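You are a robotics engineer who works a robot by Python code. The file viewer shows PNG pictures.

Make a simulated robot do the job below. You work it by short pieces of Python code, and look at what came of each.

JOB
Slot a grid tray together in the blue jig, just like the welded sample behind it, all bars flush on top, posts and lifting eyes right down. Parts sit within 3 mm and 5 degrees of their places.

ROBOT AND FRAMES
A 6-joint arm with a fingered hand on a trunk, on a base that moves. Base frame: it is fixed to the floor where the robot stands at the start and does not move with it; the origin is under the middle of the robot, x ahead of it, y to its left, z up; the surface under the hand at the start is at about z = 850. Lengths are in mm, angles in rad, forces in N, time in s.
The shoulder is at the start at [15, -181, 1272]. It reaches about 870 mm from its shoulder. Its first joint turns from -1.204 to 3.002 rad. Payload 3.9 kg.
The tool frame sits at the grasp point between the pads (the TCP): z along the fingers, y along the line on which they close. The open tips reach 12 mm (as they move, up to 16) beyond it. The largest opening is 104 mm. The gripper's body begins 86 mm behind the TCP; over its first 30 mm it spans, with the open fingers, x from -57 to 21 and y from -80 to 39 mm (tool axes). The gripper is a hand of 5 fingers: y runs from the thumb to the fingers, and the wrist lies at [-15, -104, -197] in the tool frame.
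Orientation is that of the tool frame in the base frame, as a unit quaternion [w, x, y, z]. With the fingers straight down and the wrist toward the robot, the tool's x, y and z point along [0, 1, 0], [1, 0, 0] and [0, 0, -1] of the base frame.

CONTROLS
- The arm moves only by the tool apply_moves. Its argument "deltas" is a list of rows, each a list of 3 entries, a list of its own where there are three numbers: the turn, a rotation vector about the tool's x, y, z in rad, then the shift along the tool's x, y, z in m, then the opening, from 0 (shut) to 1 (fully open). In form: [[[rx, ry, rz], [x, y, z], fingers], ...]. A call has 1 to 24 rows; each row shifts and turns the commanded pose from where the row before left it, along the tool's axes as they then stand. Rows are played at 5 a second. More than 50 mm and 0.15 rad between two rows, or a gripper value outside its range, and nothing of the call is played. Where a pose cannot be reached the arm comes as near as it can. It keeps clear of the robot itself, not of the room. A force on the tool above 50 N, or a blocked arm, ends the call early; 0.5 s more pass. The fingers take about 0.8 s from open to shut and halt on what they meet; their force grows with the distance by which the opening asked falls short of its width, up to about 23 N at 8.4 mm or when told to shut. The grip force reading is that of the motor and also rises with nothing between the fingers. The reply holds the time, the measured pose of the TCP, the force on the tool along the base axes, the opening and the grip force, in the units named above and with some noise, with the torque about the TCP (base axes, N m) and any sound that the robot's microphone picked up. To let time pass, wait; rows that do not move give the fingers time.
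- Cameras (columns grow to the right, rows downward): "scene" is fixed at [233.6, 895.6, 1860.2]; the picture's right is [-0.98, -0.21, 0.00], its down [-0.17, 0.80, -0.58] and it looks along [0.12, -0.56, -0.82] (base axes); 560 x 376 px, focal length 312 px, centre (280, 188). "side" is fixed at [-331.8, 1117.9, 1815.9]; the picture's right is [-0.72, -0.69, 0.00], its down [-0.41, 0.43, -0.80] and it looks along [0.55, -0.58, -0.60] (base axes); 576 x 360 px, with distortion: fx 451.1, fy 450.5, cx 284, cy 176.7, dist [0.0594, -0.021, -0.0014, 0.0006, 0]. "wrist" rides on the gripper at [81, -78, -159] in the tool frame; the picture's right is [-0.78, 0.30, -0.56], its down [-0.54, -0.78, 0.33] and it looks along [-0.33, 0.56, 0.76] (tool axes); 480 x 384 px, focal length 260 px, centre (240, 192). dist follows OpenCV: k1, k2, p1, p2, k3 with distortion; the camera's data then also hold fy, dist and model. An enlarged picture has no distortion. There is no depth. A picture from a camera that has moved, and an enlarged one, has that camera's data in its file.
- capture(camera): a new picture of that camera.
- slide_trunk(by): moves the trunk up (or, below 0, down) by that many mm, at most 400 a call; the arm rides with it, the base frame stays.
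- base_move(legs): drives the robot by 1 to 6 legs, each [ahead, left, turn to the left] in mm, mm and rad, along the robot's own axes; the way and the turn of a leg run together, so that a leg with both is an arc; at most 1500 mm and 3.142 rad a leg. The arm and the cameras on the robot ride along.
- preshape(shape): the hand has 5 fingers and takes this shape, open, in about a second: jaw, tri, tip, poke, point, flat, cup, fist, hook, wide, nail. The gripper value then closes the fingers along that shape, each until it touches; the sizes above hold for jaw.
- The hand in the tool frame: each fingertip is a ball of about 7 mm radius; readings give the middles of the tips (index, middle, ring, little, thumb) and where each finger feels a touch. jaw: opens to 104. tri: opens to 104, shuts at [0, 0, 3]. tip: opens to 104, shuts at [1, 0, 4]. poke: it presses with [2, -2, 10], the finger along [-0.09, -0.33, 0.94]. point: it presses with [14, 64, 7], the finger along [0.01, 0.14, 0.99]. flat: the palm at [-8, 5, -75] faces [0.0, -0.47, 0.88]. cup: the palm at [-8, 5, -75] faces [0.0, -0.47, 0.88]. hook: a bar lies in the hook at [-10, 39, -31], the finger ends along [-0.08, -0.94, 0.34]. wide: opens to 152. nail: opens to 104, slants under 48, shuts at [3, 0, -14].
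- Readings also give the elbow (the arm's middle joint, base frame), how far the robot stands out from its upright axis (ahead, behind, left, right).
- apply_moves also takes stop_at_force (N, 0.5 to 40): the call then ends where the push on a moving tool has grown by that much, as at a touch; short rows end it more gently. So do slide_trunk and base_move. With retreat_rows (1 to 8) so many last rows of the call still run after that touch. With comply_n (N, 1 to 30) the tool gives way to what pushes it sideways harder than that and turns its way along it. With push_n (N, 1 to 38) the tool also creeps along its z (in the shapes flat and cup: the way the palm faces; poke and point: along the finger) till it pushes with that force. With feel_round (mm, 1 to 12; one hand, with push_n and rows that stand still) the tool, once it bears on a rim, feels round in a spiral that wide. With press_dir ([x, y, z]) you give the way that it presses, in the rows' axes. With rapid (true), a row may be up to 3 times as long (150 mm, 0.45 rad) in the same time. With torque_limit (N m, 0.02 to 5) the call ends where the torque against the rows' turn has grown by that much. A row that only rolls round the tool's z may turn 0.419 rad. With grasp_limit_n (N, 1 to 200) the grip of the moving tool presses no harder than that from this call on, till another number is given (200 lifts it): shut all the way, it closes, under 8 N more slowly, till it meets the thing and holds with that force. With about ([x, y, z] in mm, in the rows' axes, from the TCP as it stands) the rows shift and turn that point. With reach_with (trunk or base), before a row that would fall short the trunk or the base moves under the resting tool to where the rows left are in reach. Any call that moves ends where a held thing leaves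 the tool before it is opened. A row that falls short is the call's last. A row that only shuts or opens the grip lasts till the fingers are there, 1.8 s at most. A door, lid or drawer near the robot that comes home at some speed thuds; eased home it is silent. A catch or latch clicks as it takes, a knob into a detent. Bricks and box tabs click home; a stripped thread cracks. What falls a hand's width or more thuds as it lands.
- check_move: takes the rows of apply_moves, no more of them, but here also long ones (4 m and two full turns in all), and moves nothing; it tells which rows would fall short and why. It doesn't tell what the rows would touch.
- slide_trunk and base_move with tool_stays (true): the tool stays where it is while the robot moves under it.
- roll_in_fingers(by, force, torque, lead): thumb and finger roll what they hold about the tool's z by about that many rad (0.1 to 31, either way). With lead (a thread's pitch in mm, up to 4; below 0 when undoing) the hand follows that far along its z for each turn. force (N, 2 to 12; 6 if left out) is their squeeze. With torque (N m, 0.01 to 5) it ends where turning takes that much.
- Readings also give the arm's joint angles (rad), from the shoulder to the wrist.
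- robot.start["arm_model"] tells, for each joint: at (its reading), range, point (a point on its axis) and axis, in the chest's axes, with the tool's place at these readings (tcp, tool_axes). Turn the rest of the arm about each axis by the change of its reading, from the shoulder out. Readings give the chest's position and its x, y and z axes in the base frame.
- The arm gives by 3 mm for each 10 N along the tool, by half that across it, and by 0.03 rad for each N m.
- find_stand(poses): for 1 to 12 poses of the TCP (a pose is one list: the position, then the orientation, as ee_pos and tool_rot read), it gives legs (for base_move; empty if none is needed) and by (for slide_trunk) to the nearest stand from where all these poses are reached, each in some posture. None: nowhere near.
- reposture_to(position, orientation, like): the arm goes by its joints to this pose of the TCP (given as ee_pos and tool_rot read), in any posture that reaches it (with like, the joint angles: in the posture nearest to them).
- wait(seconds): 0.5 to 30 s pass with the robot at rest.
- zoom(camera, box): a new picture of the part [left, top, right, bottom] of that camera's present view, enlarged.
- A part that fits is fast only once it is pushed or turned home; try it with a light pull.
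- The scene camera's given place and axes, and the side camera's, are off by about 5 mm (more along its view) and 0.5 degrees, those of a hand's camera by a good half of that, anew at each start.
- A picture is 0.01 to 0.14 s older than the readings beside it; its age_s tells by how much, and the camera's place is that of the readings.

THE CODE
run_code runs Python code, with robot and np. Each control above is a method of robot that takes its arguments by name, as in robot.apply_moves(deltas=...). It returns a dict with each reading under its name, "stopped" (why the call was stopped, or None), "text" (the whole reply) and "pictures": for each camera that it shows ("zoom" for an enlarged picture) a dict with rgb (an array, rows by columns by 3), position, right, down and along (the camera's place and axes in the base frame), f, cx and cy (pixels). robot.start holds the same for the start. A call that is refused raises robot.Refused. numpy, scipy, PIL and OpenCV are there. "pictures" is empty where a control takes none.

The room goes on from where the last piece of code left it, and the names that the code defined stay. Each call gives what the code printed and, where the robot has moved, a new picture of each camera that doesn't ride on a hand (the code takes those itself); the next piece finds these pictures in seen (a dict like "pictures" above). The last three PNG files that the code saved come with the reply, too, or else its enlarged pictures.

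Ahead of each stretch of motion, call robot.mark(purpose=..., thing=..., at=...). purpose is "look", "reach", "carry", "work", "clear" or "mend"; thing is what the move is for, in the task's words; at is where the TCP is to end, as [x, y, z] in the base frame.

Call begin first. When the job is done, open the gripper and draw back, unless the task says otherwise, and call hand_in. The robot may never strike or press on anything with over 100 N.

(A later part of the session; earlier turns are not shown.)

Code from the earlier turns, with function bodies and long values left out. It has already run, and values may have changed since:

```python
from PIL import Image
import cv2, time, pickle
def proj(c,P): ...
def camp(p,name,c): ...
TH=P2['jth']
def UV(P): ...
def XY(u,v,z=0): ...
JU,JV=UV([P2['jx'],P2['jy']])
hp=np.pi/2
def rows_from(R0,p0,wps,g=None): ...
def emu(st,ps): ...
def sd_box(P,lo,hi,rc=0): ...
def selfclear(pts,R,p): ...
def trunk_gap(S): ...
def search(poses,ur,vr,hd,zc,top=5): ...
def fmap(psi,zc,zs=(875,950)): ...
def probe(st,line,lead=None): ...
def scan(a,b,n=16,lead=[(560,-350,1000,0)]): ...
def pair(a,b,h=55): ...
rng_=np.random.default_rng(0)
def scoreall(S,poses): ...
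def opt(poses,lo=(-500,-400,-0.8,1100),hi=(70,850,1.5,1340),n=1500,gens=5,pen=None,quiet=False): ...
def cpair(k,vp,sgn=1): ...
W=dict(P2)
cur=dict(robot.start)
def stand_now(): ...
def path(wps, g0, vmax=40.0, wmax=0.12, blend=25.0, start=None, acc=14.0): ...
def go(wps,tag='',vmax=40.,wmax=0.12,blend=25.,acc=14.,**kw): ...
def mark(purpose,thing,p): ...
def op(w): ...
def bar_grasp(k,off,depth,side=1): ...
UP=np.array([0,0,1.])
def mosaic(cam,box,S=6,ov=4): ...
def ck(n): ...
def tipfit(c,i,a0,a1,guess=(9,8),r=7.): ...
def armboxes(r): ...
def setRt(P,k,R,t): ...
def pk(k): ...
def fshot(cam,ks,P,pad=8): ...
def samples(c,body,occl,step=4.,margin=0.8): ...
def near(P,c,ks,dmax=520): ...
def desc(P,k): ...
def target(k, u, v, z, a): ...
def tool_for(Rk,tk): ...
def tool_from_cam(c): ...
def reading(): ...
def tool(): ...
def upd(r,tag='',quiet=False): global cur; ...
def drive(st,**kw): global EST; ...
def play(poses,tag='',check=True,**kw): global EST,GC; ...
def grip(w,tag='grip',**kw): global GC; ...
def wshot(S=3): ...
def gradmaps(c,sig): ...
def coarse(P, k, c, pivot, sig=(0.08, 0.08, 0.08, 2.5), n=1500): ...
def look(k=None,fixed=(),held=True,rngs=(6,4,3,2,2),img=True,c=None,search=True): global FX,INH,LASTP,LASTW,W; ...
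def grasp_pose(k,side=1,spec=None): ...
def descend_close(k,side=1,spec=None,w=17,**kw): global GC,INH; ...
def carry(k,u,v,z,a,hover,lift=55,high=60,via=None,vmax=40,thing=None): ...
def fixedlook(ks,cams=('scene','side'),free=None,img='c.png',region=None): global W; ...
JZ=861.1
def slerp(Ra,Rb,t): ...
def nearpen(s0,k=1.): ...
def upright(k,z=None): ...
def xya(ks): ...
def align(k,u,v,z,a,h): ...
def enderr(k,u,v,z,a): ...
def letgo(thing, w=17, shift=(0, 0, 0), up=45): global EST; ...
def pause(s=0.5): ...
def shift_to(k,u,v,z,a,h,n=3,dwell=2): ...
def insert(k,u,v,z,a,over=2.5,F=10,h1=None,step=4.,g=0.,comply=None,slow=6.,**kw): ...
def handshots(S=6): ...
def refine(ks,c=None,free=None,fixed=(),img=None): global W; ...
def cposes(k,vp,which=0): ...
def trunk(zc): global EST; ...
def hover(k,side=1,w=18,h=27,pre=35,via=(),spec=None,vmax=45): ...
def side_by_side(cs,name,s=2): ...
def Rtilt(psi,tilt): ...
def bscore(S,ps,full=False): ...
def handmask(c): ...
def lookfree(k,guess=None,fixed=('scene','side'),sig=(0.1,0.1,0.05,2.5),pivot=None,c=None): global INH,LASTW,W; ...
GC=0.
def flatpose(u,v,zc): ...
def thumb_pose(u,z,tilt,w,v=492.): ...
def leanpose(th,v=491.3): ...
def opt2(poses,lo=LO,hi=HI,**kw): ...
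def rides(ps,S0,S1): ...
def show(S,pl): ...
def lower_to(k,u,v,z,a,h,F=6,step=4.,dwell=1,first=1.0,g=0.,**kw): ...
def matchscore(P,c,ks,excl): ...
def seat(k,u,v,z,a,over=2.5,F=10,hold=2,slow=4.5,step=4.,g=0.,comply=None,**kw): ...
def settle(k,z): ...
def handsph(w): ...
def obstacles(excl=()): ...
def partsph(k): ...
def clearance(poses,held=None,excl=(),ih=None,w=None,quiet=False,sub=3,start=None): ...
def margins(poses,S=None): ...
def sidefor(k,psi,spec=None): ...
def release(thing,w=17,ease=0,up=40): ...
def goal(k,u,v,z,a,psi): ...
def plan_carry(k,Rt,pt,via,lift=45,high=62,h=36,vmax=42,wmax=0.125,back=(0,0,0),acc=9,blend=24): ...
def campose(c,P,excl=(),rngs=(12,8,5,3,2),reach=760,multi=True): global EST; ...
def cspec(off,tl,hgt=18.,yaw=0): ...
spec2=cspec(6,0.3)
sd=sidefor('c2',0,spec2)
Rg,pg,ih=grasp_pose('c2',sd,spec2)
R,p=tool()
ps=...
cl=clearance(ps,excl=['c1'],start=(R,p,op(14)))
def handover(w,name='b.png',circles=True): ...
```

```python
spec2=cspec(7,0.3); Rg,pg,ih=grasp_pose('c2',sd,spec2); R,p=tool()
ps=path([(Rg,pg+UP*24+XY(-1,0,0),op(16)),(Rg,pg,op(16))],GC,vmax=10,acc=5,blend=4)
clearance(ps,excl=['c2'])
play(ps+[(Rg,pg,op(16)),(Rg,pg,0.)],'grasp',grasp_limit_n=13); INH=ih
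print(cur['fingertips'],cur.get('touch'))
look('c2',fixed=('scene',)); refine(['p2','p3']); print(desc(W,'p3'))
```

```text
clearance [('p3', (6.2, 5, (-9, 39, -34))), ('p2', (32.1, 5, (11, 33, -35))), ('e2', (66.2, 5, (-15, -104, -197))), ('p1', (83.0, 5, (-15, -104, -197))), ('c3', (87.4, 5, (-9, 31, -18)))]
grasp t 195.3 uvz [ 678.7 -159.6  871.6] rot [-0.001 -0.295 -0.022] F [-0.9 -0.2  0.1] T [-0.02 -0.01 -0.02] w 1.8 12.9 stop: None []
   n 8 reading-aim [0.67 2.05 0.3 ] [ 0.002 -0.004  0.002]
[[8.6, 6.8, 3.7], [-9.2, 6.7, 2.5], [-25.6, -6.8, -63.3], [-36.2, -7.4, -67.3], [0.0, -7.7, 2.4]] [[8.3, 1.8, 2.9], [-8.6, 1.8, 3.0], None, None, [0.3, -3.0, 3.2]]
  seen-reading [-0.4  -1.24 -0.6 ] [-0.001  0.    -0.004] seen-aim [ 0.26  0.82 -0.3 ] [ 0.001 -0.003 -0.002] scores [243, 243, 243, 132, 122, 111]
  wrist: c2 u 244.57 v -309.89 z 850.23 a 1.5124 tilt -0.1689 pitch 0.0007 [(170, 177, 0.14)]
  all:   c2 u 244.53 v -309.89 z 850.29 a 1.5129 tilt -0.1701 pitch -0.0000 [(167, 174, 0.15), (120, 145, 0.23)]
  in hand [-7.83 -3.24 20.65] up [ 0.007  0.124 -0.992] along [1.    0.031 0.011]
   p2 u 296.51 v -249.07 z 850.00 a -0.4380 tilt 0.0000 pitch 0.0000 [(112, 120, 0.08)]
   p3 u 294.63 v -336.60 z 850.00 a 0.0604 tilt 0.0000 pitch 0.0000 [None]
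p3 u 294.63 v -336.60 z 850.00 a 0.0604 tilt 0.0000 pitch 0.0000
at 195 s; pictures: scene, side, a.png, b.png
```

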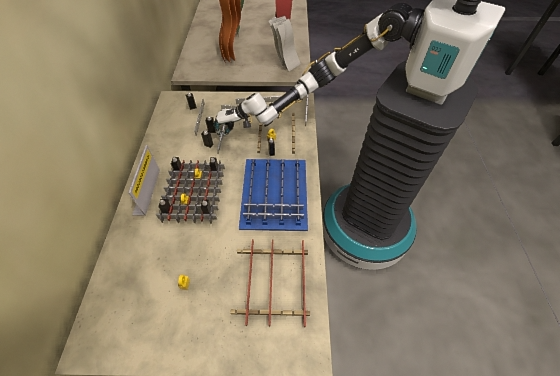

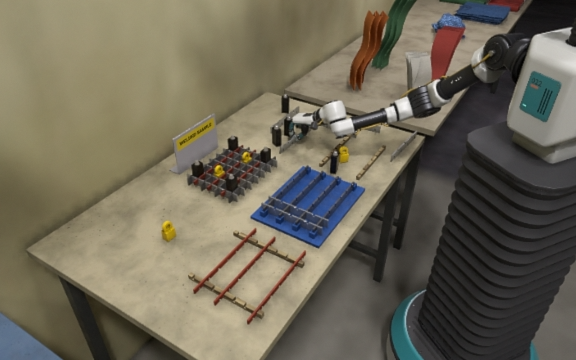

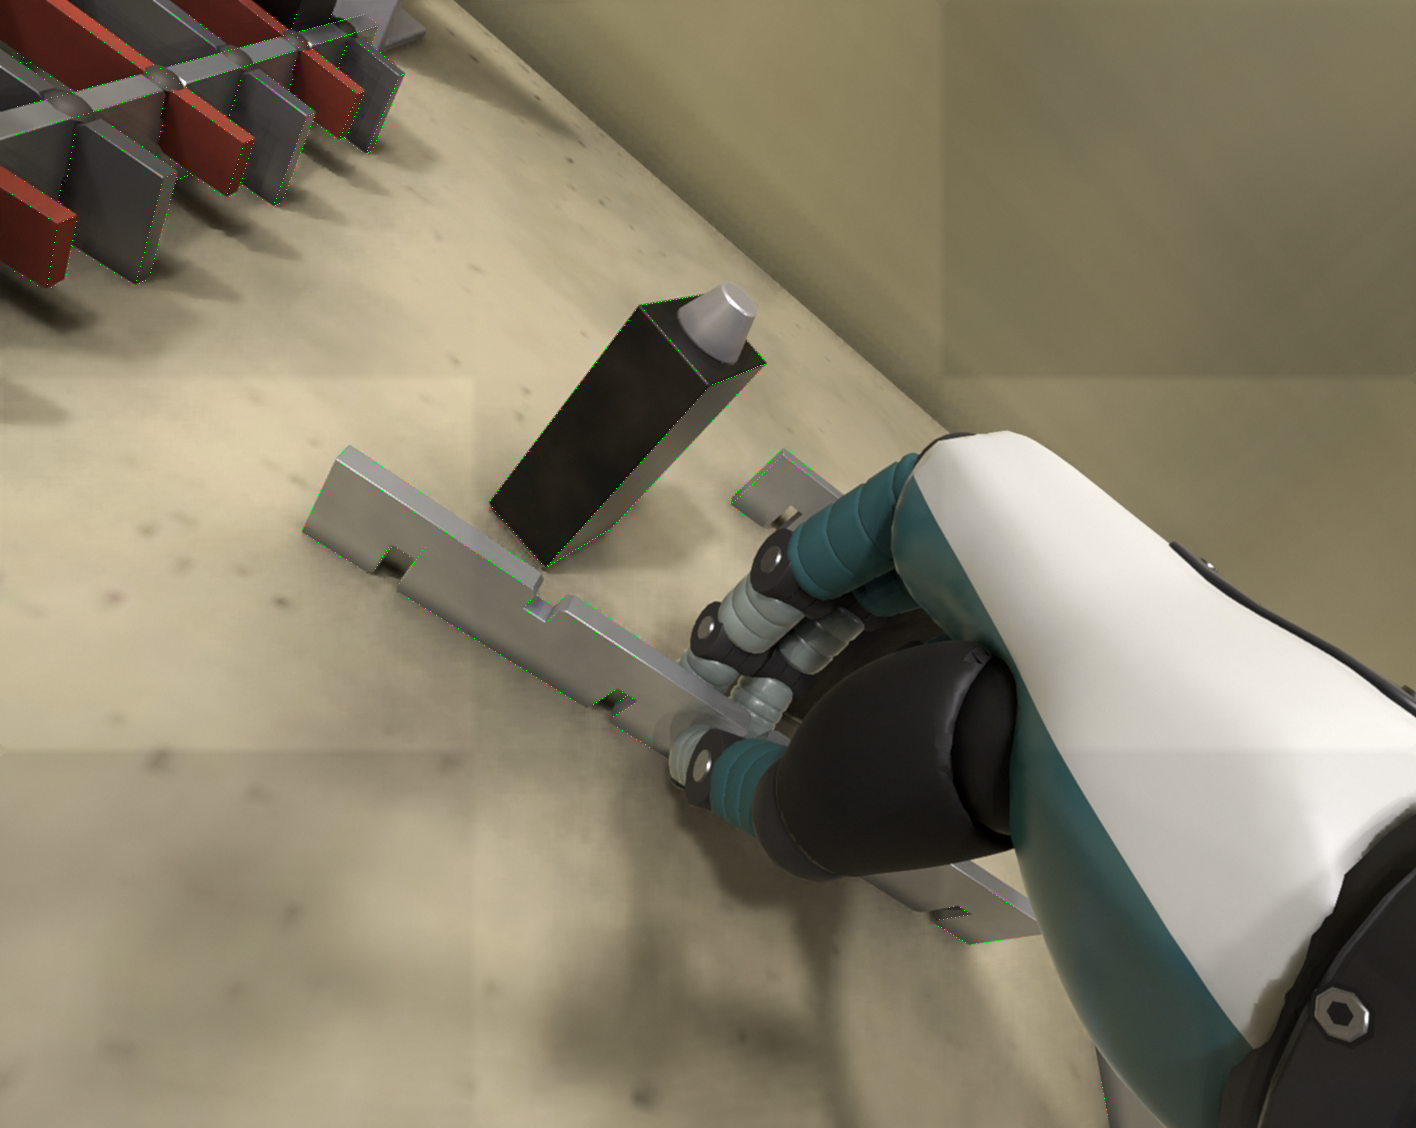

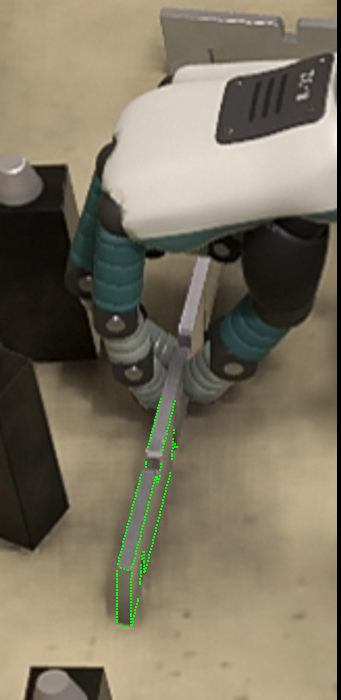

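```python
Rt,pt=goal('c2',0,40.2,JZ,0,hp); R,p=tool()
ps=path([(R,p+XY(-12,0,40),0),(slerp(R,Rt,0.1),XY(615,-110,945),0),(slerp(R,Rt,0.55),XY(525,35,950),0),(Rt,pt+UP*62+XY(6,-8,0),0),(Rt,pt+UP*39,0)],0,vmax=42,wmax=0.125,acc=8,blend=22)
print(len(ps),margins(ps)); cl=clearance(ps,held='c2',w=4)
assert cl[0][1][0]>4
mark('carry','cross bar',pt)
play(ps+[ps[-1]],'carry'); print(cur['fingertips'])
look('c2',fixed=('scene','side')); enderr('c2',0,40.2,JZ,0)
```

```text
21 [0.38, 0.41, 0.44, 0.47, 0.5, 0.5, 0.48, 0.45, 0.42, 0.39, 0.36, 0.33, 0.3, 0.28, 0.27, 0.27, 0.28, 0.3, 0.3, 0.3, 0.3]
   clearance [('p3', (8.8, 0, (-9, 36, -34))), ('d1', (9.0, 20, 'part')), ('d2', (9.0, 20, 'part')), ('d3', (9.0, 20, 'part')), ('d4', (9.0, 20, 'part'))]
carry t 200.5 uvz [428.  183.1 922. ] rot [ 0.107 -0.094  1.609] F [-0.3  0.8 -1.4] T [-0.01  0.01  0.01] w 1.3 12.9 stop: None []
   n 22 reading-aim [-0.75  1.34  0.96] [ 0.003 -0.001  0.009]
[[7.4, 6.8, 3.2], [-8.1, 7.3, 3.5], [-24.3, -3.7, -66.4], [-37.7, -5.2, -69.8], [0.0, -7.7, 2.4]]
  seen-reading [-1.73 -0.61 -0.21] [-0.003  0.    -0.003] seen-aim [-2.48  0.72  0.75] [-0.    -0.001  0.005] scores [878, 878, 878, 877, 877, 876]
  wrist: c2 u -3.91 v 41.64 z 899.72 a 0.0207 tilt -0.0211 pitch -0.0751 [(160, 173, 0.15)]
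  all:   c2 u -3.90 v 41.33 z 900.23 a 0.0225 tilt -0.0210 pitch -0.0771 [(156, 170, 0.25), (230, 235, 0.29), (221, 226, 0.26)]
  in hand [-6.4  -2.91 21.34] up [-0.071  0.102 -0.992] along [ 0.997  0.023 -0.069]
   end errors [[-4.2, 3.22, 32.19], [-3.61, -0.97, 46.06]]
at 201 s; pictures: scene, side, a.png, b.png
```

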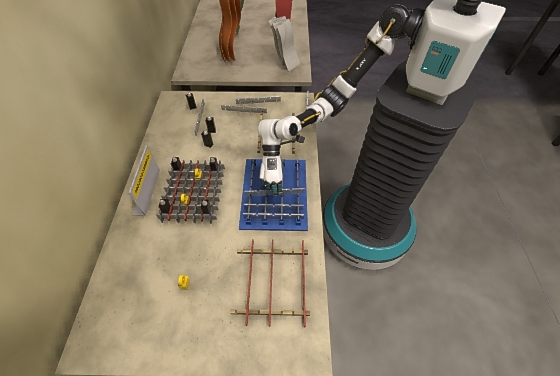

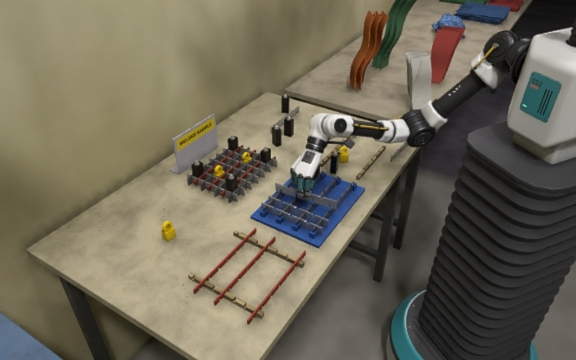

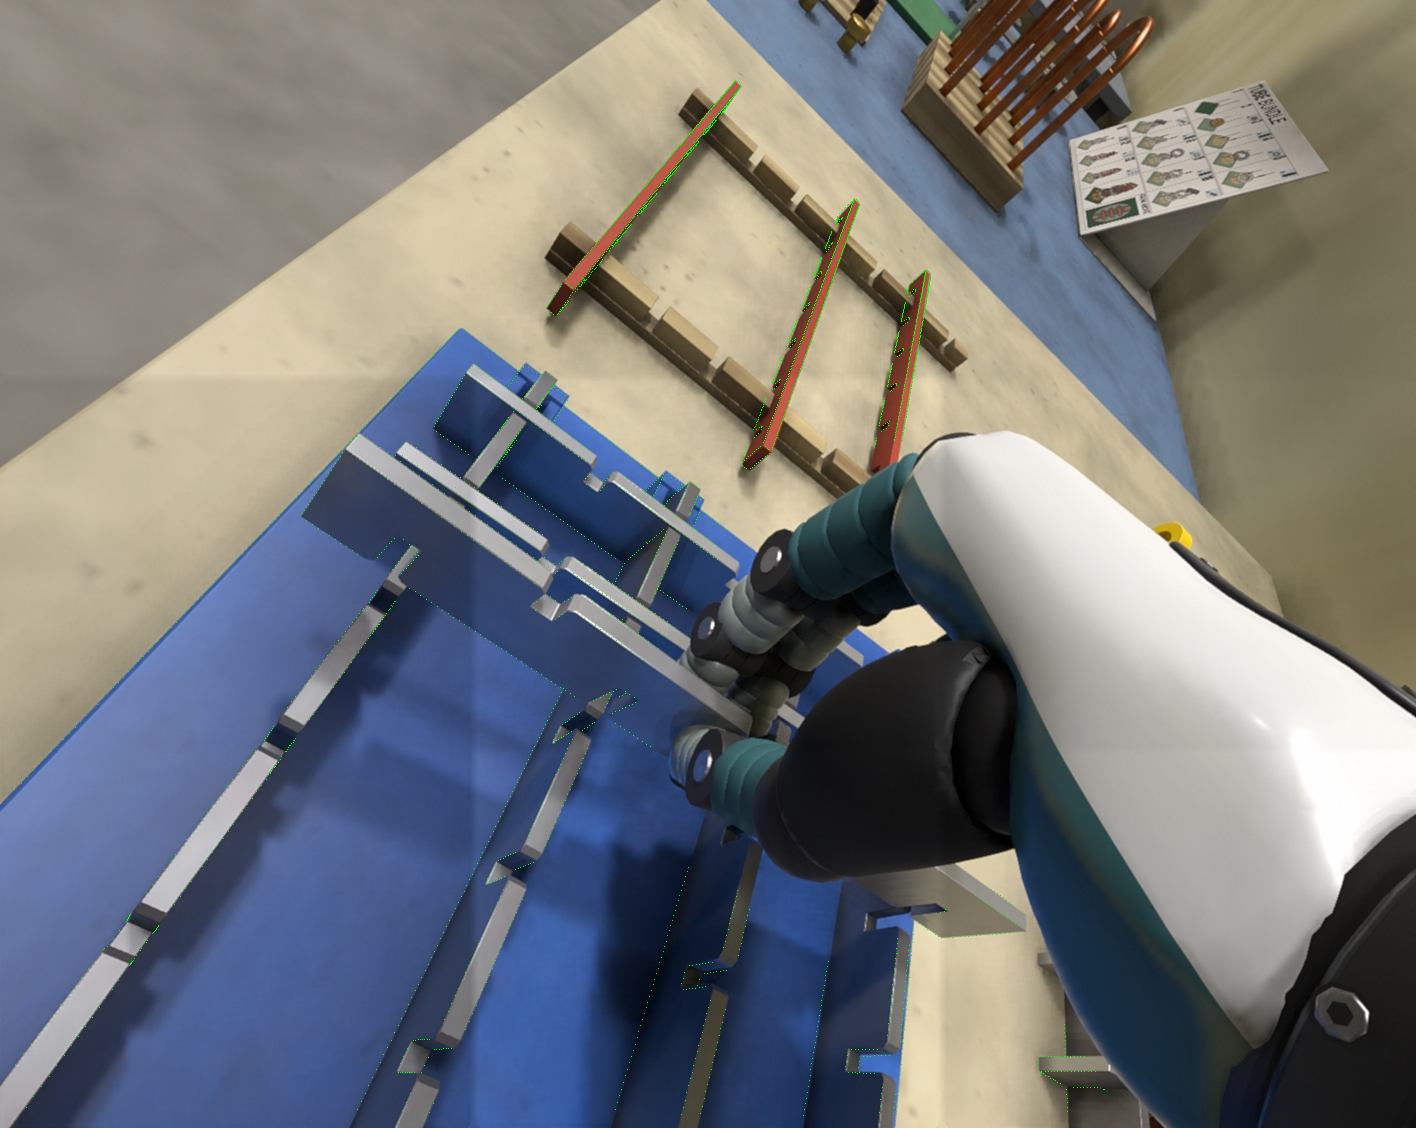

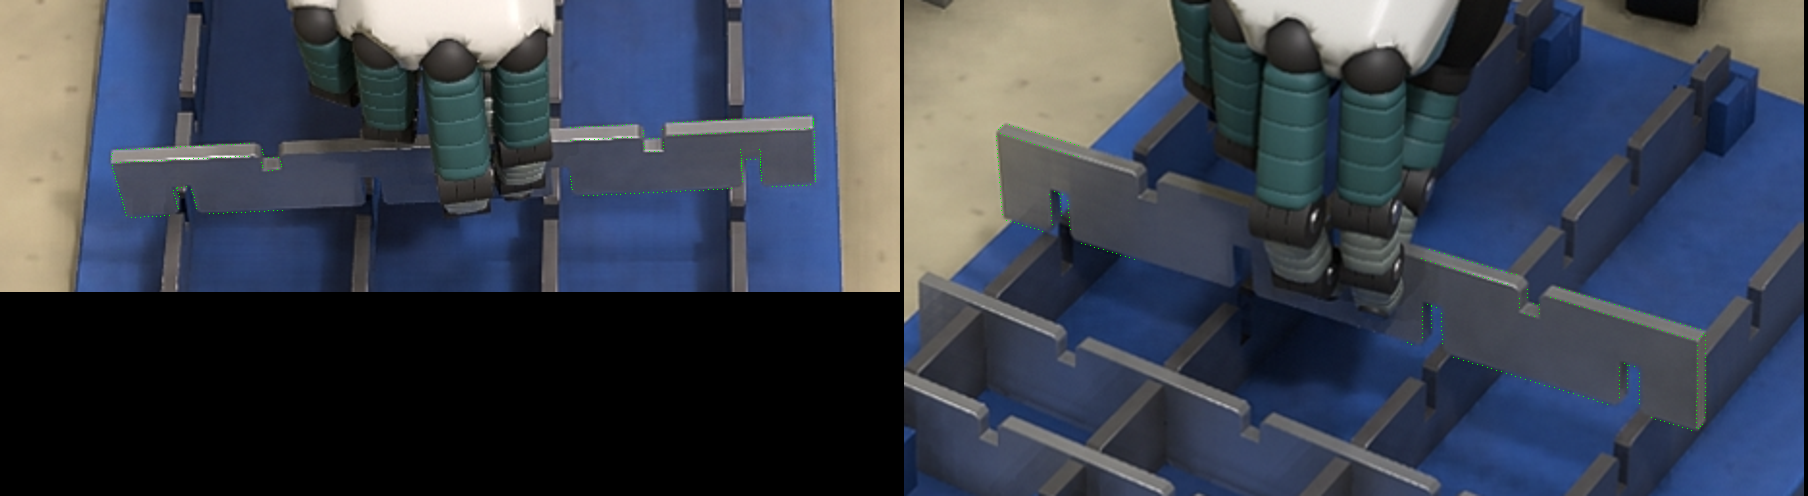

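```python
Rt,pt=tool_for(*target('c2',0,40.2,JZ,0)); clearance([(Rt,pt,0)],excl=['c2'],w=2,start=(Rt,pt+UP*20,0))
shift_to('c2',0,40.2,JZ,0,32.5,n=4,dwell=2)
look('c2',fixed=('scene','side'),img=False); E=enderr('c2',0,40.2,JZ,0)
```

```text
clearance [('d3', (0.9, 0, (9, 15, -9))), ('c1', (7.3, 0, (-10, 24, -13))), ('d2', (18.9, 0, (-9, 16, -4))), ('c7', (43.3, 0, (-9, 33, -28))), ('d4', (59.9, 0, (10, 21, -19)))]
align t 201.8 uvz [429.6 181.4 913.9] rot [ 0.022 -0.135  1.585] F [-0.1  0.  -1.5] T [0.   0.01 0.02] w 1.3 13.2 stop: None []
   n 6 reading-aim [ 1.07 -0.59 -0.71] [-0.003 -0.001 -0.004]
   tips [[7.4, 6.8, 3.2], [-8.1, 7.3, 3.5], [-24.3, -3.7, -66.4], [-37.7, -5.2, -69.8], [0.0, -7.7, 2.4]]
  seen-reading [-0.63 -0.01 -0.7 ] [-0.002 -0.003 -0.002] seen-aim [ 0.44 -0.6  -1.41] [-0.005 -0.004 -0.005] scores [914, 914, 914, 914, 913, 911]
  wrist: c2 u 0.48 v 39.78 z 891.68 a -0.0070 tilt 0.0035 pitch 0.0026 [(158, 168, 0.17)]
  all:   c2 u 0.43 v 39.43 z 892.20 a -0.0050 tilt 0.0047 pitch 0.0001 [(157, 167, 0.3), (207, 210, 0.28), (217, 219, 0.28)]
  in hand [-6.3  -2.93 21.35] up [-0.075  0.101 -0.992] along [ 0.997  0.023 -0.073]
   end errors [[0.42, -1.23, 31.12], [0.43, -0.32, 31.09]]
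at 202 s; pictures: scene, side, 1059_zoom.png, 1060_zoom.png, 1061_zoom.png
```

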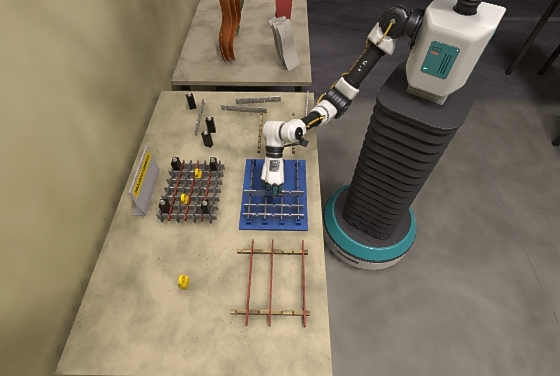

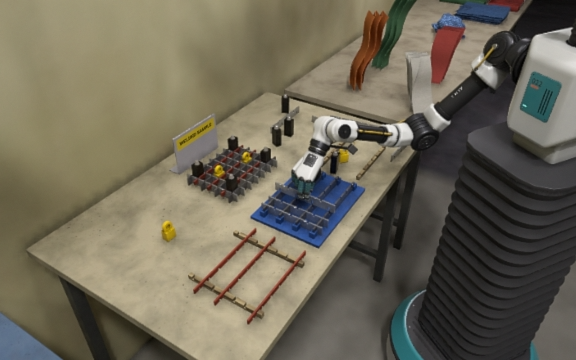

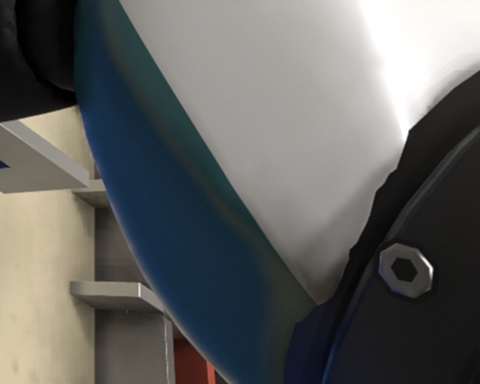

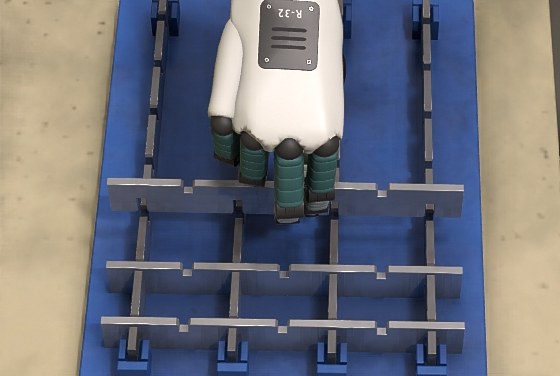

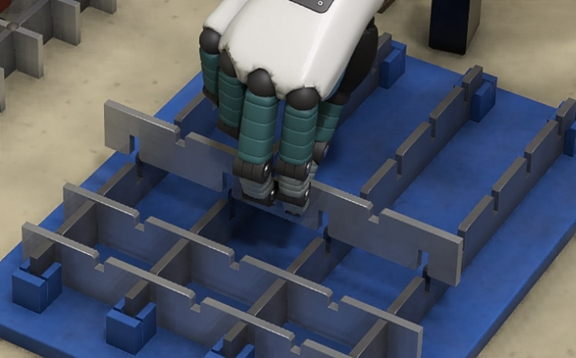

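```python
def finish_bar(k,u,v,z,a,hmid=17.,thing='cross bar',tol=2.6,F=8):
    mark('work',thing,tool_for(*target(k,u,v,z,a))[1])
    lower_to(k,u,v,z,a,hmid,first=0.5)
    look(k,fixed=('scene','side')); E=enderr(k,u,v,z,a)
    if np.abs(E[:,:2]).max()<tol and not cur['stopped'] and abs(E[0,2]-E[1,2])<2.5:
        seat(k,u,v,z,a,over=2.,F=F,hold=2 if np.abs(E[:,:2]).max()>0.9 else 1)
        look(k,fixed=('scene','side')); E=enderr(k,u,v,z,a)
    return E
finish_bar('c2',0,40.2,JZ,0);
```

```text
lower t 203.4 uvz [429.1 181.2 901.7] rot [ 0.029 -0.141  1.595] F [ 0.9  0.  -2. ] T [ 0.01  0.03 -0.02] w 1.3 13.1 stop: None []
   n 7 reading-aim [ 0.6  -0.84  2.6 ] [0.005 0.004 0.007]
   tips [[7.4, 6.8, 3.2], [-8.1, 7.3, 3.5], [-24.3, -3.7, -66.4], [-37.7, -5.2, -69.8], [0.0, -7.7, 2.4]]
  seen-reading [-0.92  0.69 -1.61] [-0.002 -0.002 -0.003] seen-aim [-0.32 -0.15  0.99] [0.004 0.002 0.004] scores [888, 888, 887, 887, 887, 886]
  wrist: c2 u -0.37 v 40.51 z 878.54 a 0.0037 tilt -0.0058 pitch -0.0030 [(155, 160, 0.16)]
  all:   c2 u -0.44 v 40.21 z 879.00 a 0.0052 tilt -0.0050 pitch -0.0046 [(156, 163, 0.26), (202, 208, 0.22), (204, 207, 0.3)]
  in hand [-6.21 -2.89 21.42] up [-0.078  0.1   -0.992] along [ 0.997  0.023 -0.076]
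   end errors [[-0.44, 0.48, 17.48], [-0.43, -0.45, 18.31]]
seat t 205.3 uvz [430.6 183.3 884.3] rot [ 0.017 -0.139  1.587] F [ 0.9 -0.6  1.8] T [ 0.02 -0.01 -0.02] w 1.7 12.7 stop: None []
   n 8 reading-aim [2.11 1.33 4.15] [-0.002 -0.001 -0.001]
   tips [[7.4, 6.8, 3.2], [-8.1, 7.3, 3.5], [-24.3, -3.7, -66.4], [-37.7, -5.2, -69.8], [0.0, -7.7, 2.4]]
  seen-reading [-1.65 -1.36 -1.98] [-0.001 -0.003 -0.003] seen-aim [ 0.46 -0.04  2.16] [-0.003 -0.004 -0.004] scores [812, 812, 811, 810, 810, 808]
  wrist: c2 u 0.39 v 40.44 z 860.98 a 0.0003 tilt 0.0053 pitch 0.0030 [(114, 130, 0.16)]
  all:   c2 u 0.36 v 39.82 z 861.71 a 0.0017 tilt 0.0095 pitch 0.0010 [(121, 137, 0.31), (185, 195, 0.17), (179, 180, 0.17)]
  in hand [-6.07 -3.1  20.97] up [-0.081  0.106 -0.991] along [ 0.997  0.018 -0.079]
   end errors [[0.36, -0.22, 0.7], [0.36, -0.53, 0.52]]
at 205 s; pictures: scene, side, a.png, b.png
```

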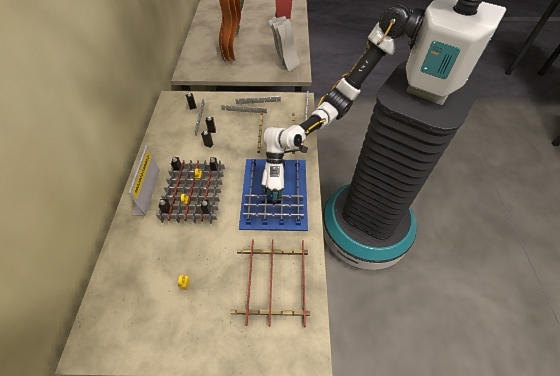

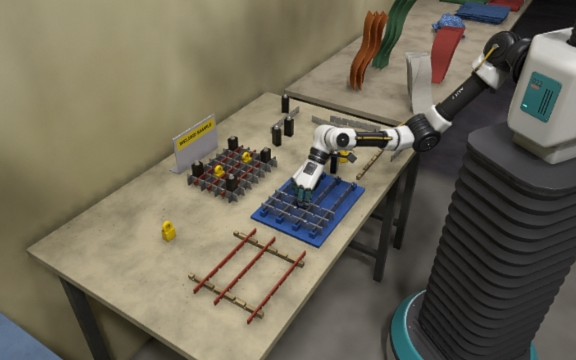

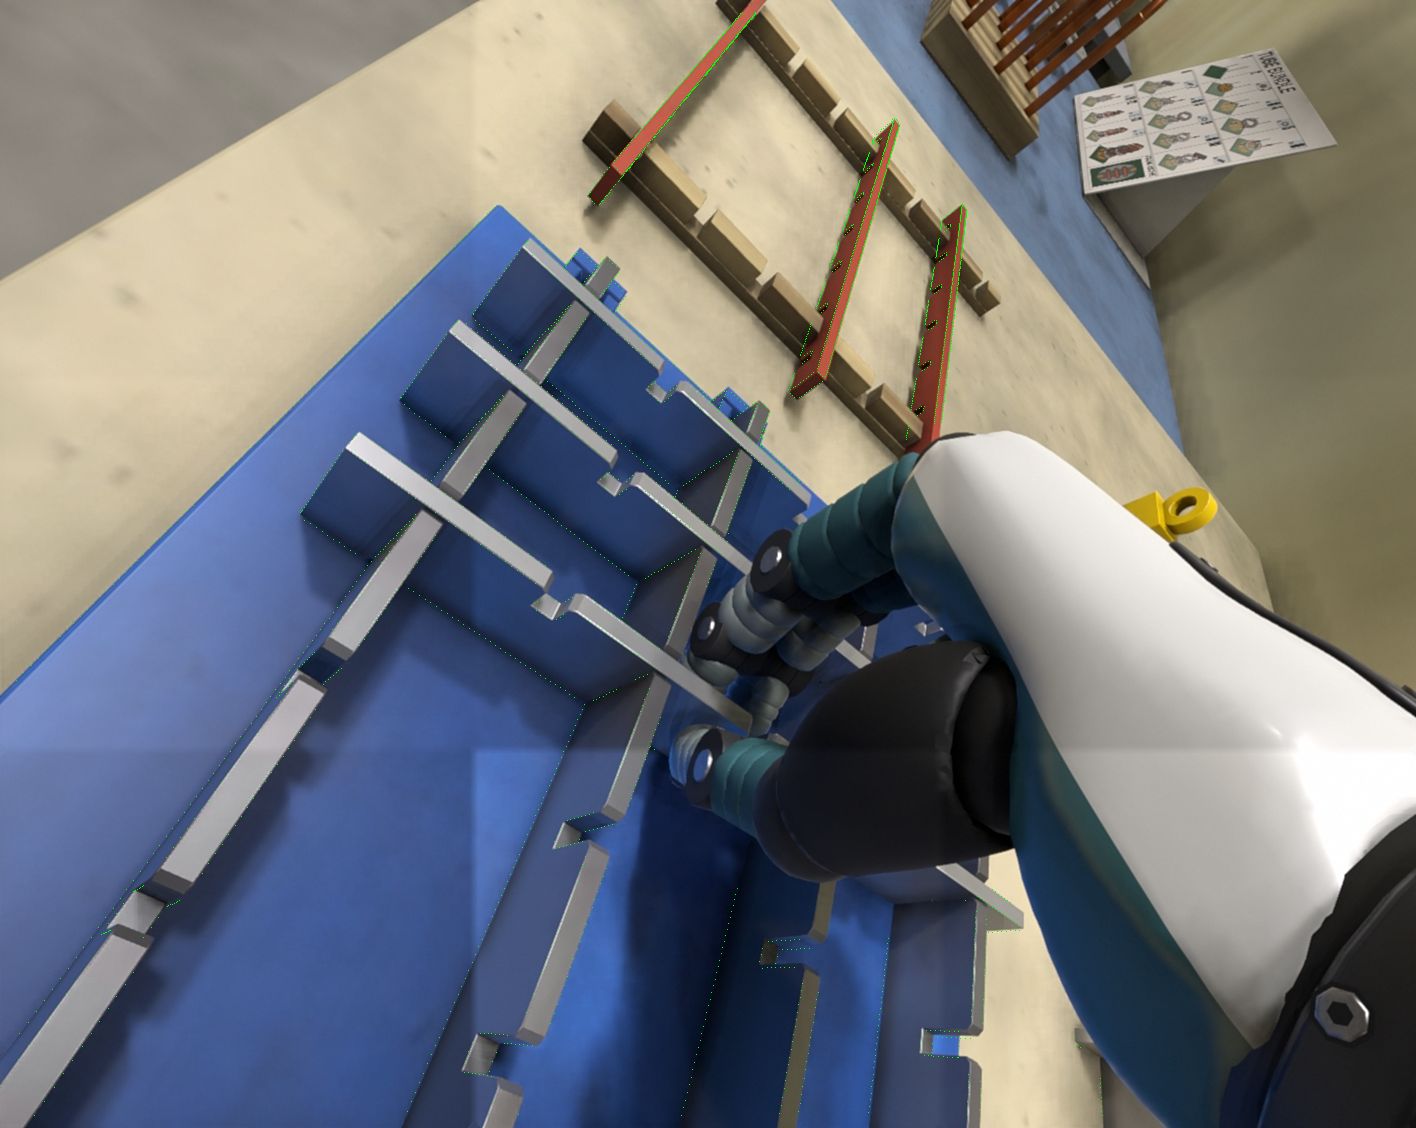

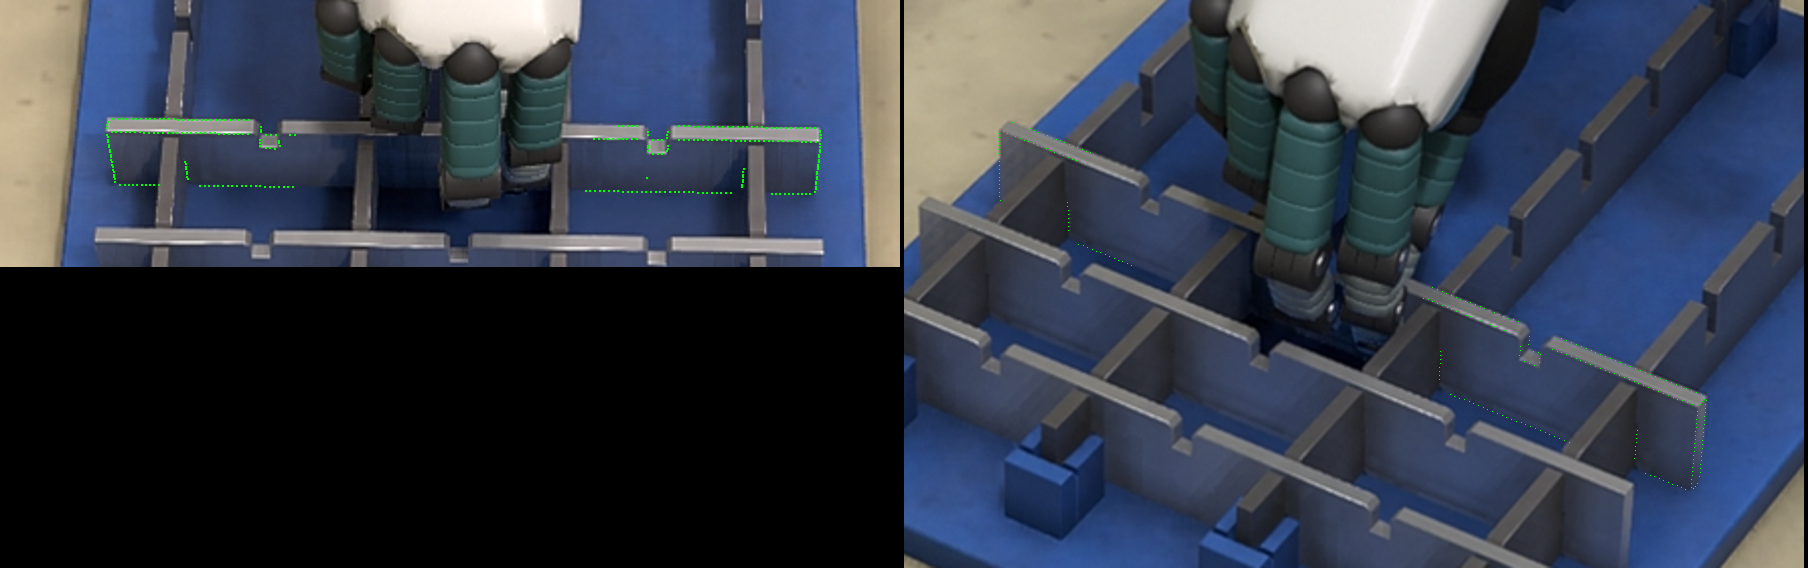

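```python
settle('c2',JZ); S1=stand_now(); print(S1)
def cp(k,vp,which=0,tl=0.,zt=960):
    u,v=UV([W[k+'.x'],W[k+'.y']]); a=W[k+'.a']-TH
    pa=sorted([(a-hp+np.pi)%(2*np.pi)-np.pi,(a+hp+np.pi)%(2*np.pi)-np.pi],key=lambda x:abs(x-0.8))[which]
    A=np.array([u,v,zt,pa,tl]); B=np.array([JU,JV+vp,zt,hp,0.05])
    return [(u,v,871,pa,tl),(JU,JV+vp,883,hp,0.05),(u,v,925,pa,tl),(JU,JV+vp,945,hp,0.05)]+[tuple(A+(B-A)*t) for t in(0.25,0.5,0.75)]
for k,vp in(('c3',0),('c4',0),('c5',0),('c6',0)):
    print(k,scoreall(S1[None],cp(k,vp)))
for tl in(0,0.25):
    opt2(cp('c3',0,tl=tl,zt=975),tag=f'c3 {tl}')
    opt2(cp('c3',0,tl=tl,zt=975)+cp('c4',-40,zt=975),tag=f'c3+c4 {tl}')
    opt2(cp('c3',0,tl=tl,zt=975)+cp('c4',-40,zt=975)+cp('c5',-80,zt=975),tag=f'c3+c4+c5 {tl}')
opt2(cp('c4',-40,zt=975)+cp('c5',-80,zt=975),tag='c4+c5')
opt2(cp('c6',-120,zt=940),tag='c6')
opt2(cp('c6',-120,zt=940,tl=0.25),tag='c6 tl')
```

```text
[-128.497 -142.331    0.995 1329.6  ]
c3 (array([-1.]), array([0]))
c4 (array([-1.]), array([0]))
c5 (array([-1.]), array([0]))
c6 (array([-1.]), array([0]))
   c3 0 [ -20.   -437.5     1.37 1328.  ] 0.374 [527.17  36.44 975.     1.18   0.04]
   c3+c4 0 [-199.2   -81.83   -0.28 1328.  ] -1.0 [ 799.44 -277.82  871.     -0.01    0.  ]
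   c3+c4+c5 0 [-379.06  189.68    0.6  1328.  ] -1.0 [ 799.44 -277.82  871.     -0.01    0.  ]
   c3 0.25 [ -49.88 -422.43    1.36 1328.  ] 0.389 [ 708.68 -173.07  975.      0.39    0.2 ]
   c3+c4 0.25 [ -30.51 -366.51    0.98 1328.  ] 0.208 [436.41 101.19 883.     1.57   0.05]
   c3+c4+c5 0.25 [ -60.84  -25.14    1.27 1328.  ] -1.0 [ 799.44 -277.82  871.     -0.01    0.25]
   c4+c5 [-109.34 -319.03    0.88 1328.  ] 0.3 [436.41  61.19 883.     1.57   0.05]
   c6 [-160.91   92.64    0.12 1328.  ] 0.293 [436.41  21.19 945.     1.57   0.05]
   c6 tl [-200.23 -216.98    0.73 1328.  ] 0.298 [ 295.6  -347.14  925.     -0.07    0.25]
at 205 s; pictures: none, as the robot has not moved
```

```python
for tl in(0.25,0.35):
    opt2(cp('c4',-40,zt=965)+cp('c5',-80,zt=965)+cp('c6',-120,zt=930,tl=tl),tag=f'c4+c5+c6 {tl}',n=2500)
    opt2(cp('c4',-40,zt=965)+cp('c6',-120,zt=930,tl=tl),tag=f'c4+c6 {tl}',n=2500)
for t3 in(0.25,0.35):
  for t4 in(0,-0.15,0.2):
    opt2(cp('c3',-40,tl=t3,zt=970)+cp('c4',-80,zt=965,tl=t4),tag=f'c3+c4 {t3} {t4}',lo=(-250,-500,0.5,1328),hi=(-20,-150,1.5,1328))
    opt2(cp('c3',-40,tl=t3,zt=970)+cp('c4',-80,zt=965,tl=t4)+cp('c5',-120,zt=965,tl=t4),tag=f'c3+c4+c5 {t3} {t4}',lo=(-250,-500,0.5,1328),hi=(-20,-150,1.5,1328))
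opt2(cp('c6',0,zt=930,tl=0.3),tag='c6->0',pen=nearpen(S1,1))
opt2(cp('c6',-120,zt=930,tl=0.3),tag='c6->-120',pen=nearpen(S1,1))
print(scoreall(S1[None],cp('c6',0,zt=930,tl=0.35)))
```

```text
c4+c5+c6 0.25 [-138.37 -306.03    0.97 1328.  ] 0.175 [ 597.13 -334.04  871.      1.48    0.  ]
   c4+c6 0.25 [-144.46 -340.64    1.09 1328.  ] 0.187 [ 295.6  -347.14  871.     -0.07    0.25]
   c4+c5+c6 0.35 [-122.06 -249.88    0.87 1328.  ] 0.203 [ 295.6  -347.14  925.     -0.07    0.35]
   c4+c6 0.35 [-140.5  -298.09    1.07 1328.  ] 0.209 [ 597.13 -334.04  871.      1.48    0.  ]
   c3+c4 0.25 0 [ -20.   -429.5     1.06 1328.  ] 0.22 [ 799.44 -277.82  871.     -0.01    0.25]
   c3+c4+c5 0.25 0 [ -20.   -382.43    0.86 1328.  ] -0.013 [436.41  21.19 883.     1.57   0.05]
   c3+c4 0.25 -0.15 [ -20.   -437.6     1.09 1328.  ] 0.244 [436.41  61.19 883.     1.57   0.05]
   c3+c4+c5 0.25 -0.15 [ -20.   -344.59    0.81 1328.  ] -0.1 [436.41  21.19 883.     1.57   0.05]
   c3+c4 0.25 0.2 [ -20.   -418.32    1.02 1328.  ] 0.186 [ 597.13 -334.04  925.      1.48    0.2 ]
   c3+c4+c5 0.25 0.2 [ -20.   -384.52    0.87 1328.  ] -0.008 [436.41  21.19 883.     1.57   0.05]
   c3+c4 0.35 0 [ -20.   -430.82    1.05 1328.  ] 0.227 [436.41 101.19 883.     1.57   0.05]
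   c3+c4+c5 0.35 0 [ -20.   -396.39    0.88 1328.  ] 0.024 [ 799.44 -277.82  871.     -0.01    0.35]
   c3+c4 0.35 -0.15 [ -22.28 -437.45    1.1  1328.  ] 0.249 [436.41  61.19 883.     1.57   0.05]
   c3+c4+c5 0.35 -0.15 [ -20.   -372.19    0.81 1328.  ] -0.026 [436.41  21.19 883.     1.57   0.05]
   c3+c4 0.35 0.2 [ -22.44 -419.44    1.02 1328.  ] 0.204 [ 799.44 -277.82  871.     -0.01    0.35]
   c3+c4+c5 0.35 0.2 [ -20.   -399.84    0.89 1328.  ] 0.032 [436.41  21.19 883.     1.57   0.05]
   c6->0 [-141.88 -269.1     0.97 1328.  ] 0.192 [ 295.6  -347.14  925.     -0.07    0.3 ]
   c6->-120 [-201.65 -218.87    0.73 1328.  ] 0.32 [ 295.6  -347.14  925.     -0.07    0.3 ]
(array([-1.]), array([0]))
at 205 s; pictures: none, as the robot has not moved
```

```python
S2=np.array([-52.,-420.,1.35,1329.]); spec3=cspec(0,0.2); sd=sidefor('c3',0,spec3); Rg,pg,ih=grasp_pose('c3',sd,spec3)
print(UV(pg)); clearance([(Rg,pg,op(17)),(Rg,pg,op(2))],excl=['c3'],start=(Rg,pg+UP*70,op(18)),sub=8)
for dS in([0,0,0],[20,0,0.015],[-20,0,-0.015],[0,20,0],[0,-20,0]):
    print(dS,scoreall((S2+np.r_[dS,0])[None],cp('c3',0,tl=0.2,zt=975)),trunk_gap((S2+np.r_[dS,0])[None]))
a=rides((440,170,945,1.5,0.1),S1,S2); print(np.round(a,2)); show(S1,[(440,170,945,1.5,0.1)])
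b=np.array((780,-260,975,0,0.2)); a=np.array(a)
show(S2,[tuple(a+(b-a)*t) for t in np.linspace(0,1,7)])
```

```text
[ 799.282 -277.82   871.332]
   clearance [('p4', (24.5, 1, (-45, 24, -56))), ('p3', (47.8, 0, (5, -37, -79))), ('c4', (66.0, 1, (-40, -60, -104))), ('p2', (84.7, 0, (81, -78, -159))), ('c5', (112.4, 1, (-40, -60, -104)))]
[0, 0, 0] (array([0.335]), array([0])) [133.079]
[20, 0, 0.015] (array([0.292]), array([4])) [113.963]
[-20, 0, -0.015] (array([-1.]), array([0])) [152.234]
[0, 20, 0] (array([0.262]), array([4])) [133.079]
[0, -20, 0] (array([-1.]), array([1])) [133.079]
[372.67  70.3  945.     1.85   0.1 ]
[440.  170.  945.    1.5   0.1] [0.3] [ 0.47  0.39  1.49  0.74 -1.29 -0.52] [70.] [0.4]
[372.67  70.3  945.     1.85   0.1 ] [0.27] [ 0.47  0.39  1.49  0.74 -1.29 -0.52] [70.] [0.4]
[440.55  15.25 950.     1.55   0.12] [0.28] [ 0.27  0.59  1.65  0.71 -1.13 -0.16] [100.] [0.39]
[508.44 -39.8  955.     1.24   0.13] [0.43] [ 0.07  0.79  1.71  0.62 -0.97  0.26] [129.] [0.31]
[576.33 -94.85 960.     0.93   0.15] [0.54] [-0.12  0.99  1.7   0.48 -0.85  0.74] [160.] [0.22]
[ 644.22 -149.9   965.      0.62    0.17] [0.32] [-0.28  1.17  1.62  0.38 -0.81  1.19] [174.] [0.13]
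[ 712.11 -204.95  970.      0.31    0.18] [0.27] [-0.31  1.23  1.47  0.37 -0.87  1.42] [178.] [0.11]
[ 780.  -260.   975.     0.     0.2] [0.39] [-0.06  1.12  1.2   0.32 -1.    1.37] [171.] [0.16]
at 205 s; pictures: none, as the robot has not moved
```

```python
def robust(S,poses,e=12.):
    M,who=scoreall(S,poses)
    for d in([e,0,0.01,0],[-e,0,-0.01,0],[0,e,0,0],[0,-e,0,0]):
        a=np.where(M>0)[0]
        if len(a)==0: break
        m,w=scoreall(S[a]+d,poses); b=m<M[a]; M[a[b]]=m[b]; who[a[b]]=w[b]
    return M,who
def opt3(poses,c,span=(120,120,0.3,0),n=500,gens=4,tag='',pen=None,e=12.,umax=-20):
    c=np.array(c,float); span=np.array(span,float); lo=c-span; hi=c+span; hi[0]=min(hi[0],umax); hi[3]=min(hi[3],1335)
    S=lo+(hi-lo)*rng_.random((n,4))
    for g in range(gens):
        M,who=robust(S,poses,e); F=M-(pen(S) if pen else 0); o=np.argsort(-F)[:10]; best=(S[o[0]].copy(),M[o[0]],who[o[0]])
        E=S[o]; S=np.r_[E,np.clip(E[rng_.integers(0,len(E),150)]+rng_.normal(size=(150,4))*np.array([25,30,0.08,30])*0.65**g,lo,hi)]
    print('  ',tag,best[0].round(2),round(best[1],3),np.round(poses[best[2]],2)); return best[0]
for vp in(0,-40,-120): opt3(cp('c3',vp,tl=0.25,zt=975),(-50,-420,1.25,1329),tag=f'c3 {vp}')
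for va,vb in((0,-40),(-40,-80),(-80,-120)): opt3(cp('c4',va,zt=965)+cp('c5',vb,zt=965),(-110,-310,0.9,1329),tag=f'c45 {va} {vb}')
for vp in(0,-40,-120): opt3(cp('c6',vp,tl=0.3,zt=930),(-190,-200,0.75,1329),tag=f'c6 {vp}')
```

```text
c3 0 [ -38.24 -411.49    1.32 1329.  ] 0.323 [527.17  36.44 975.     1.18   0.1 ]
   c3 -40 [ -20.   -484.12    1.42 1329.  ] 0.349 [527.17   6.44 975.     1.18   0.1 ]
   c3 -120 [ -20.   -488.98    1.36 1329.  ] 0.243 [436.41  21.19 883.     1.57   0.05]
   c45 0 -40 [-107.19 -251.27    0.84 1329.  ] 0.181 [436.41 101.19 883.     1.57   0.05]
   c45 -40 -80 [-112.95 -291.52    0.87 1329.  ] 0.21 [ 597.13 -334.04  871.      1.48    0.  ]
   c45 -80 -120 [-113.97 -343.98    0.91 1329.  ] 0.237 [ 532.2  -401.05  925.      1.69    0.  ]
   c6 0 [-130.57 -280.01    1.01 1329.  ] 0.151 [ 295.6  -347.14  925.     -0.07    0.3 ]
   c6 -40 [-152.   -270.48    0.93 1329.  ] 0.199 [ 295.6  -347.14  925.     -0.07    0.3 ]
   c6 -120 [-190.2  -226.72    0.76 1329.  ] 0.274 [ 295.6  -347.14  925.     -0.07    0.3 ]
at 205 s; pictures: none, as the robot has not moved
```

```python
S2=np.array([-38.,-412.,1.32,1329.])
release('cross bar',12,ease=1,up=60); R,p=tool()
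ps=path([(R,p+XY(2,-1,28),op(12)),(Rtilt(1.5,0.1),XY(442,170,948),op(18))],GC,vmax=30,acc=10,blend=10)
clearance(ps); play(ps,'rise')
mark('reach','cross bar',pg)
drive(S2[:3]); look(None,img=True); fixedlook(['c2'],img=None,free=xya(['c2'])+['c2.z']); fixedlook(['c3','p2','p3','p4','c4','c5'],free=xya(['c3','c4','c5']),img='b.png')
```

```text
open t 206.8 uvz [430.7 182.  879.7] rot [ 0.018 -0.138  1.587] F [ 0.2 -0.4  0.2] T [ 0.03 -0.04 -0.02] w 10.7 0.1 stop: None []
   n 2 reading-aim [ 1.7   0.03 -2.62] [0.001 0.005 0.003]
   tips [[9.0, 12.7, 3.6], [-8.2, 12.9, 3.9], [-24.9, -7.4, -59.3], [-35.9, -8.1, -63.0], [-0.8, -14.0, 3.1]] touch None
   clearance [('d3', (2.0, 0, (9, 19, -8))), ('c2', (2.3, 0, (0, -13, 3))), ('c1', (5.9, 0, (-10, 27, -13))), ('d2', (17.8, 1, (-9, 13, 3))), ('c7', (41.9, 0, (-9, 33, -23)))]
rise t 208.3 uvz [441.3 171.2 944.7] rot [ 0.082 -0.078  1.505] F [-0.1 -0.1  0.2] T [0.05 0.01 0.  ] w 15.5 0.0 stop: None []
   n 5 reading-aim [-0.67  1.18 -3.3 ] [0.003 0.005 0.007]
base t 211.3 uvz [404.1  69.2 946.4] rot [ 0.097 -0.07   1.831] F [-0.7 -0.2  0.3] T [0.   0.01 0.02] w 15.5 0.1 stop: None []
  stand [ -35.823 -407.291    1.317 1329.4  ]
  seen-reading [-1.99  0.07 -1.57] [-0.003 -0.001 -0.003] seen-aim [-1.99  0.07 -1.57] [-0.003 -0.001 -0.003] scores [573, 573, 573, 572, 570, 516]
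   c2 u 0.29 v 40.03 z 861.79 a 0.0010 tilt 0.0000 pitch 0.0000 [(314, 331, 0.16), (301, 304, 0.22)]
   c3 u 363.01 v -419.04 z 850.00 a 1.5651 tilt 0.0000 pitch 0.0000 [(308, 344, 0.12), (240, 274, 0.21)]
   p2 u 296.51 v -249.07 z 850.00 a -0.4380 tilt 0.0000 pitch 0.0000 [(143, 143, 0.39), (141, 141, 0.35)]
   p3 u 294.63 v -336.60 z 850.00 a 0.0604 tilt 0.0000 pitch 0.0000 [(139, 139, 0.63), (133, 142, 0.69)]
   p4 u 411.81 v -496.11 z 850.00 a 0.4270 tilt 0.0000 pitch 0.0000 [(145, 145, 0.29), (140, 144, 0.25)]
   c4 u 160.67 v -475.26 z 850.00 a -0.0888 tilt 0.0000 pitch 0.0000 [(189, 192, 0.17), None]
   c5 u 95.74 v -542.16 z 850.00 a 0.1151 tilt 0.0000 pitch 0.0000 [(71, 76, 0.19), None]
at 211 s; pictures: scene, side, a.png
```

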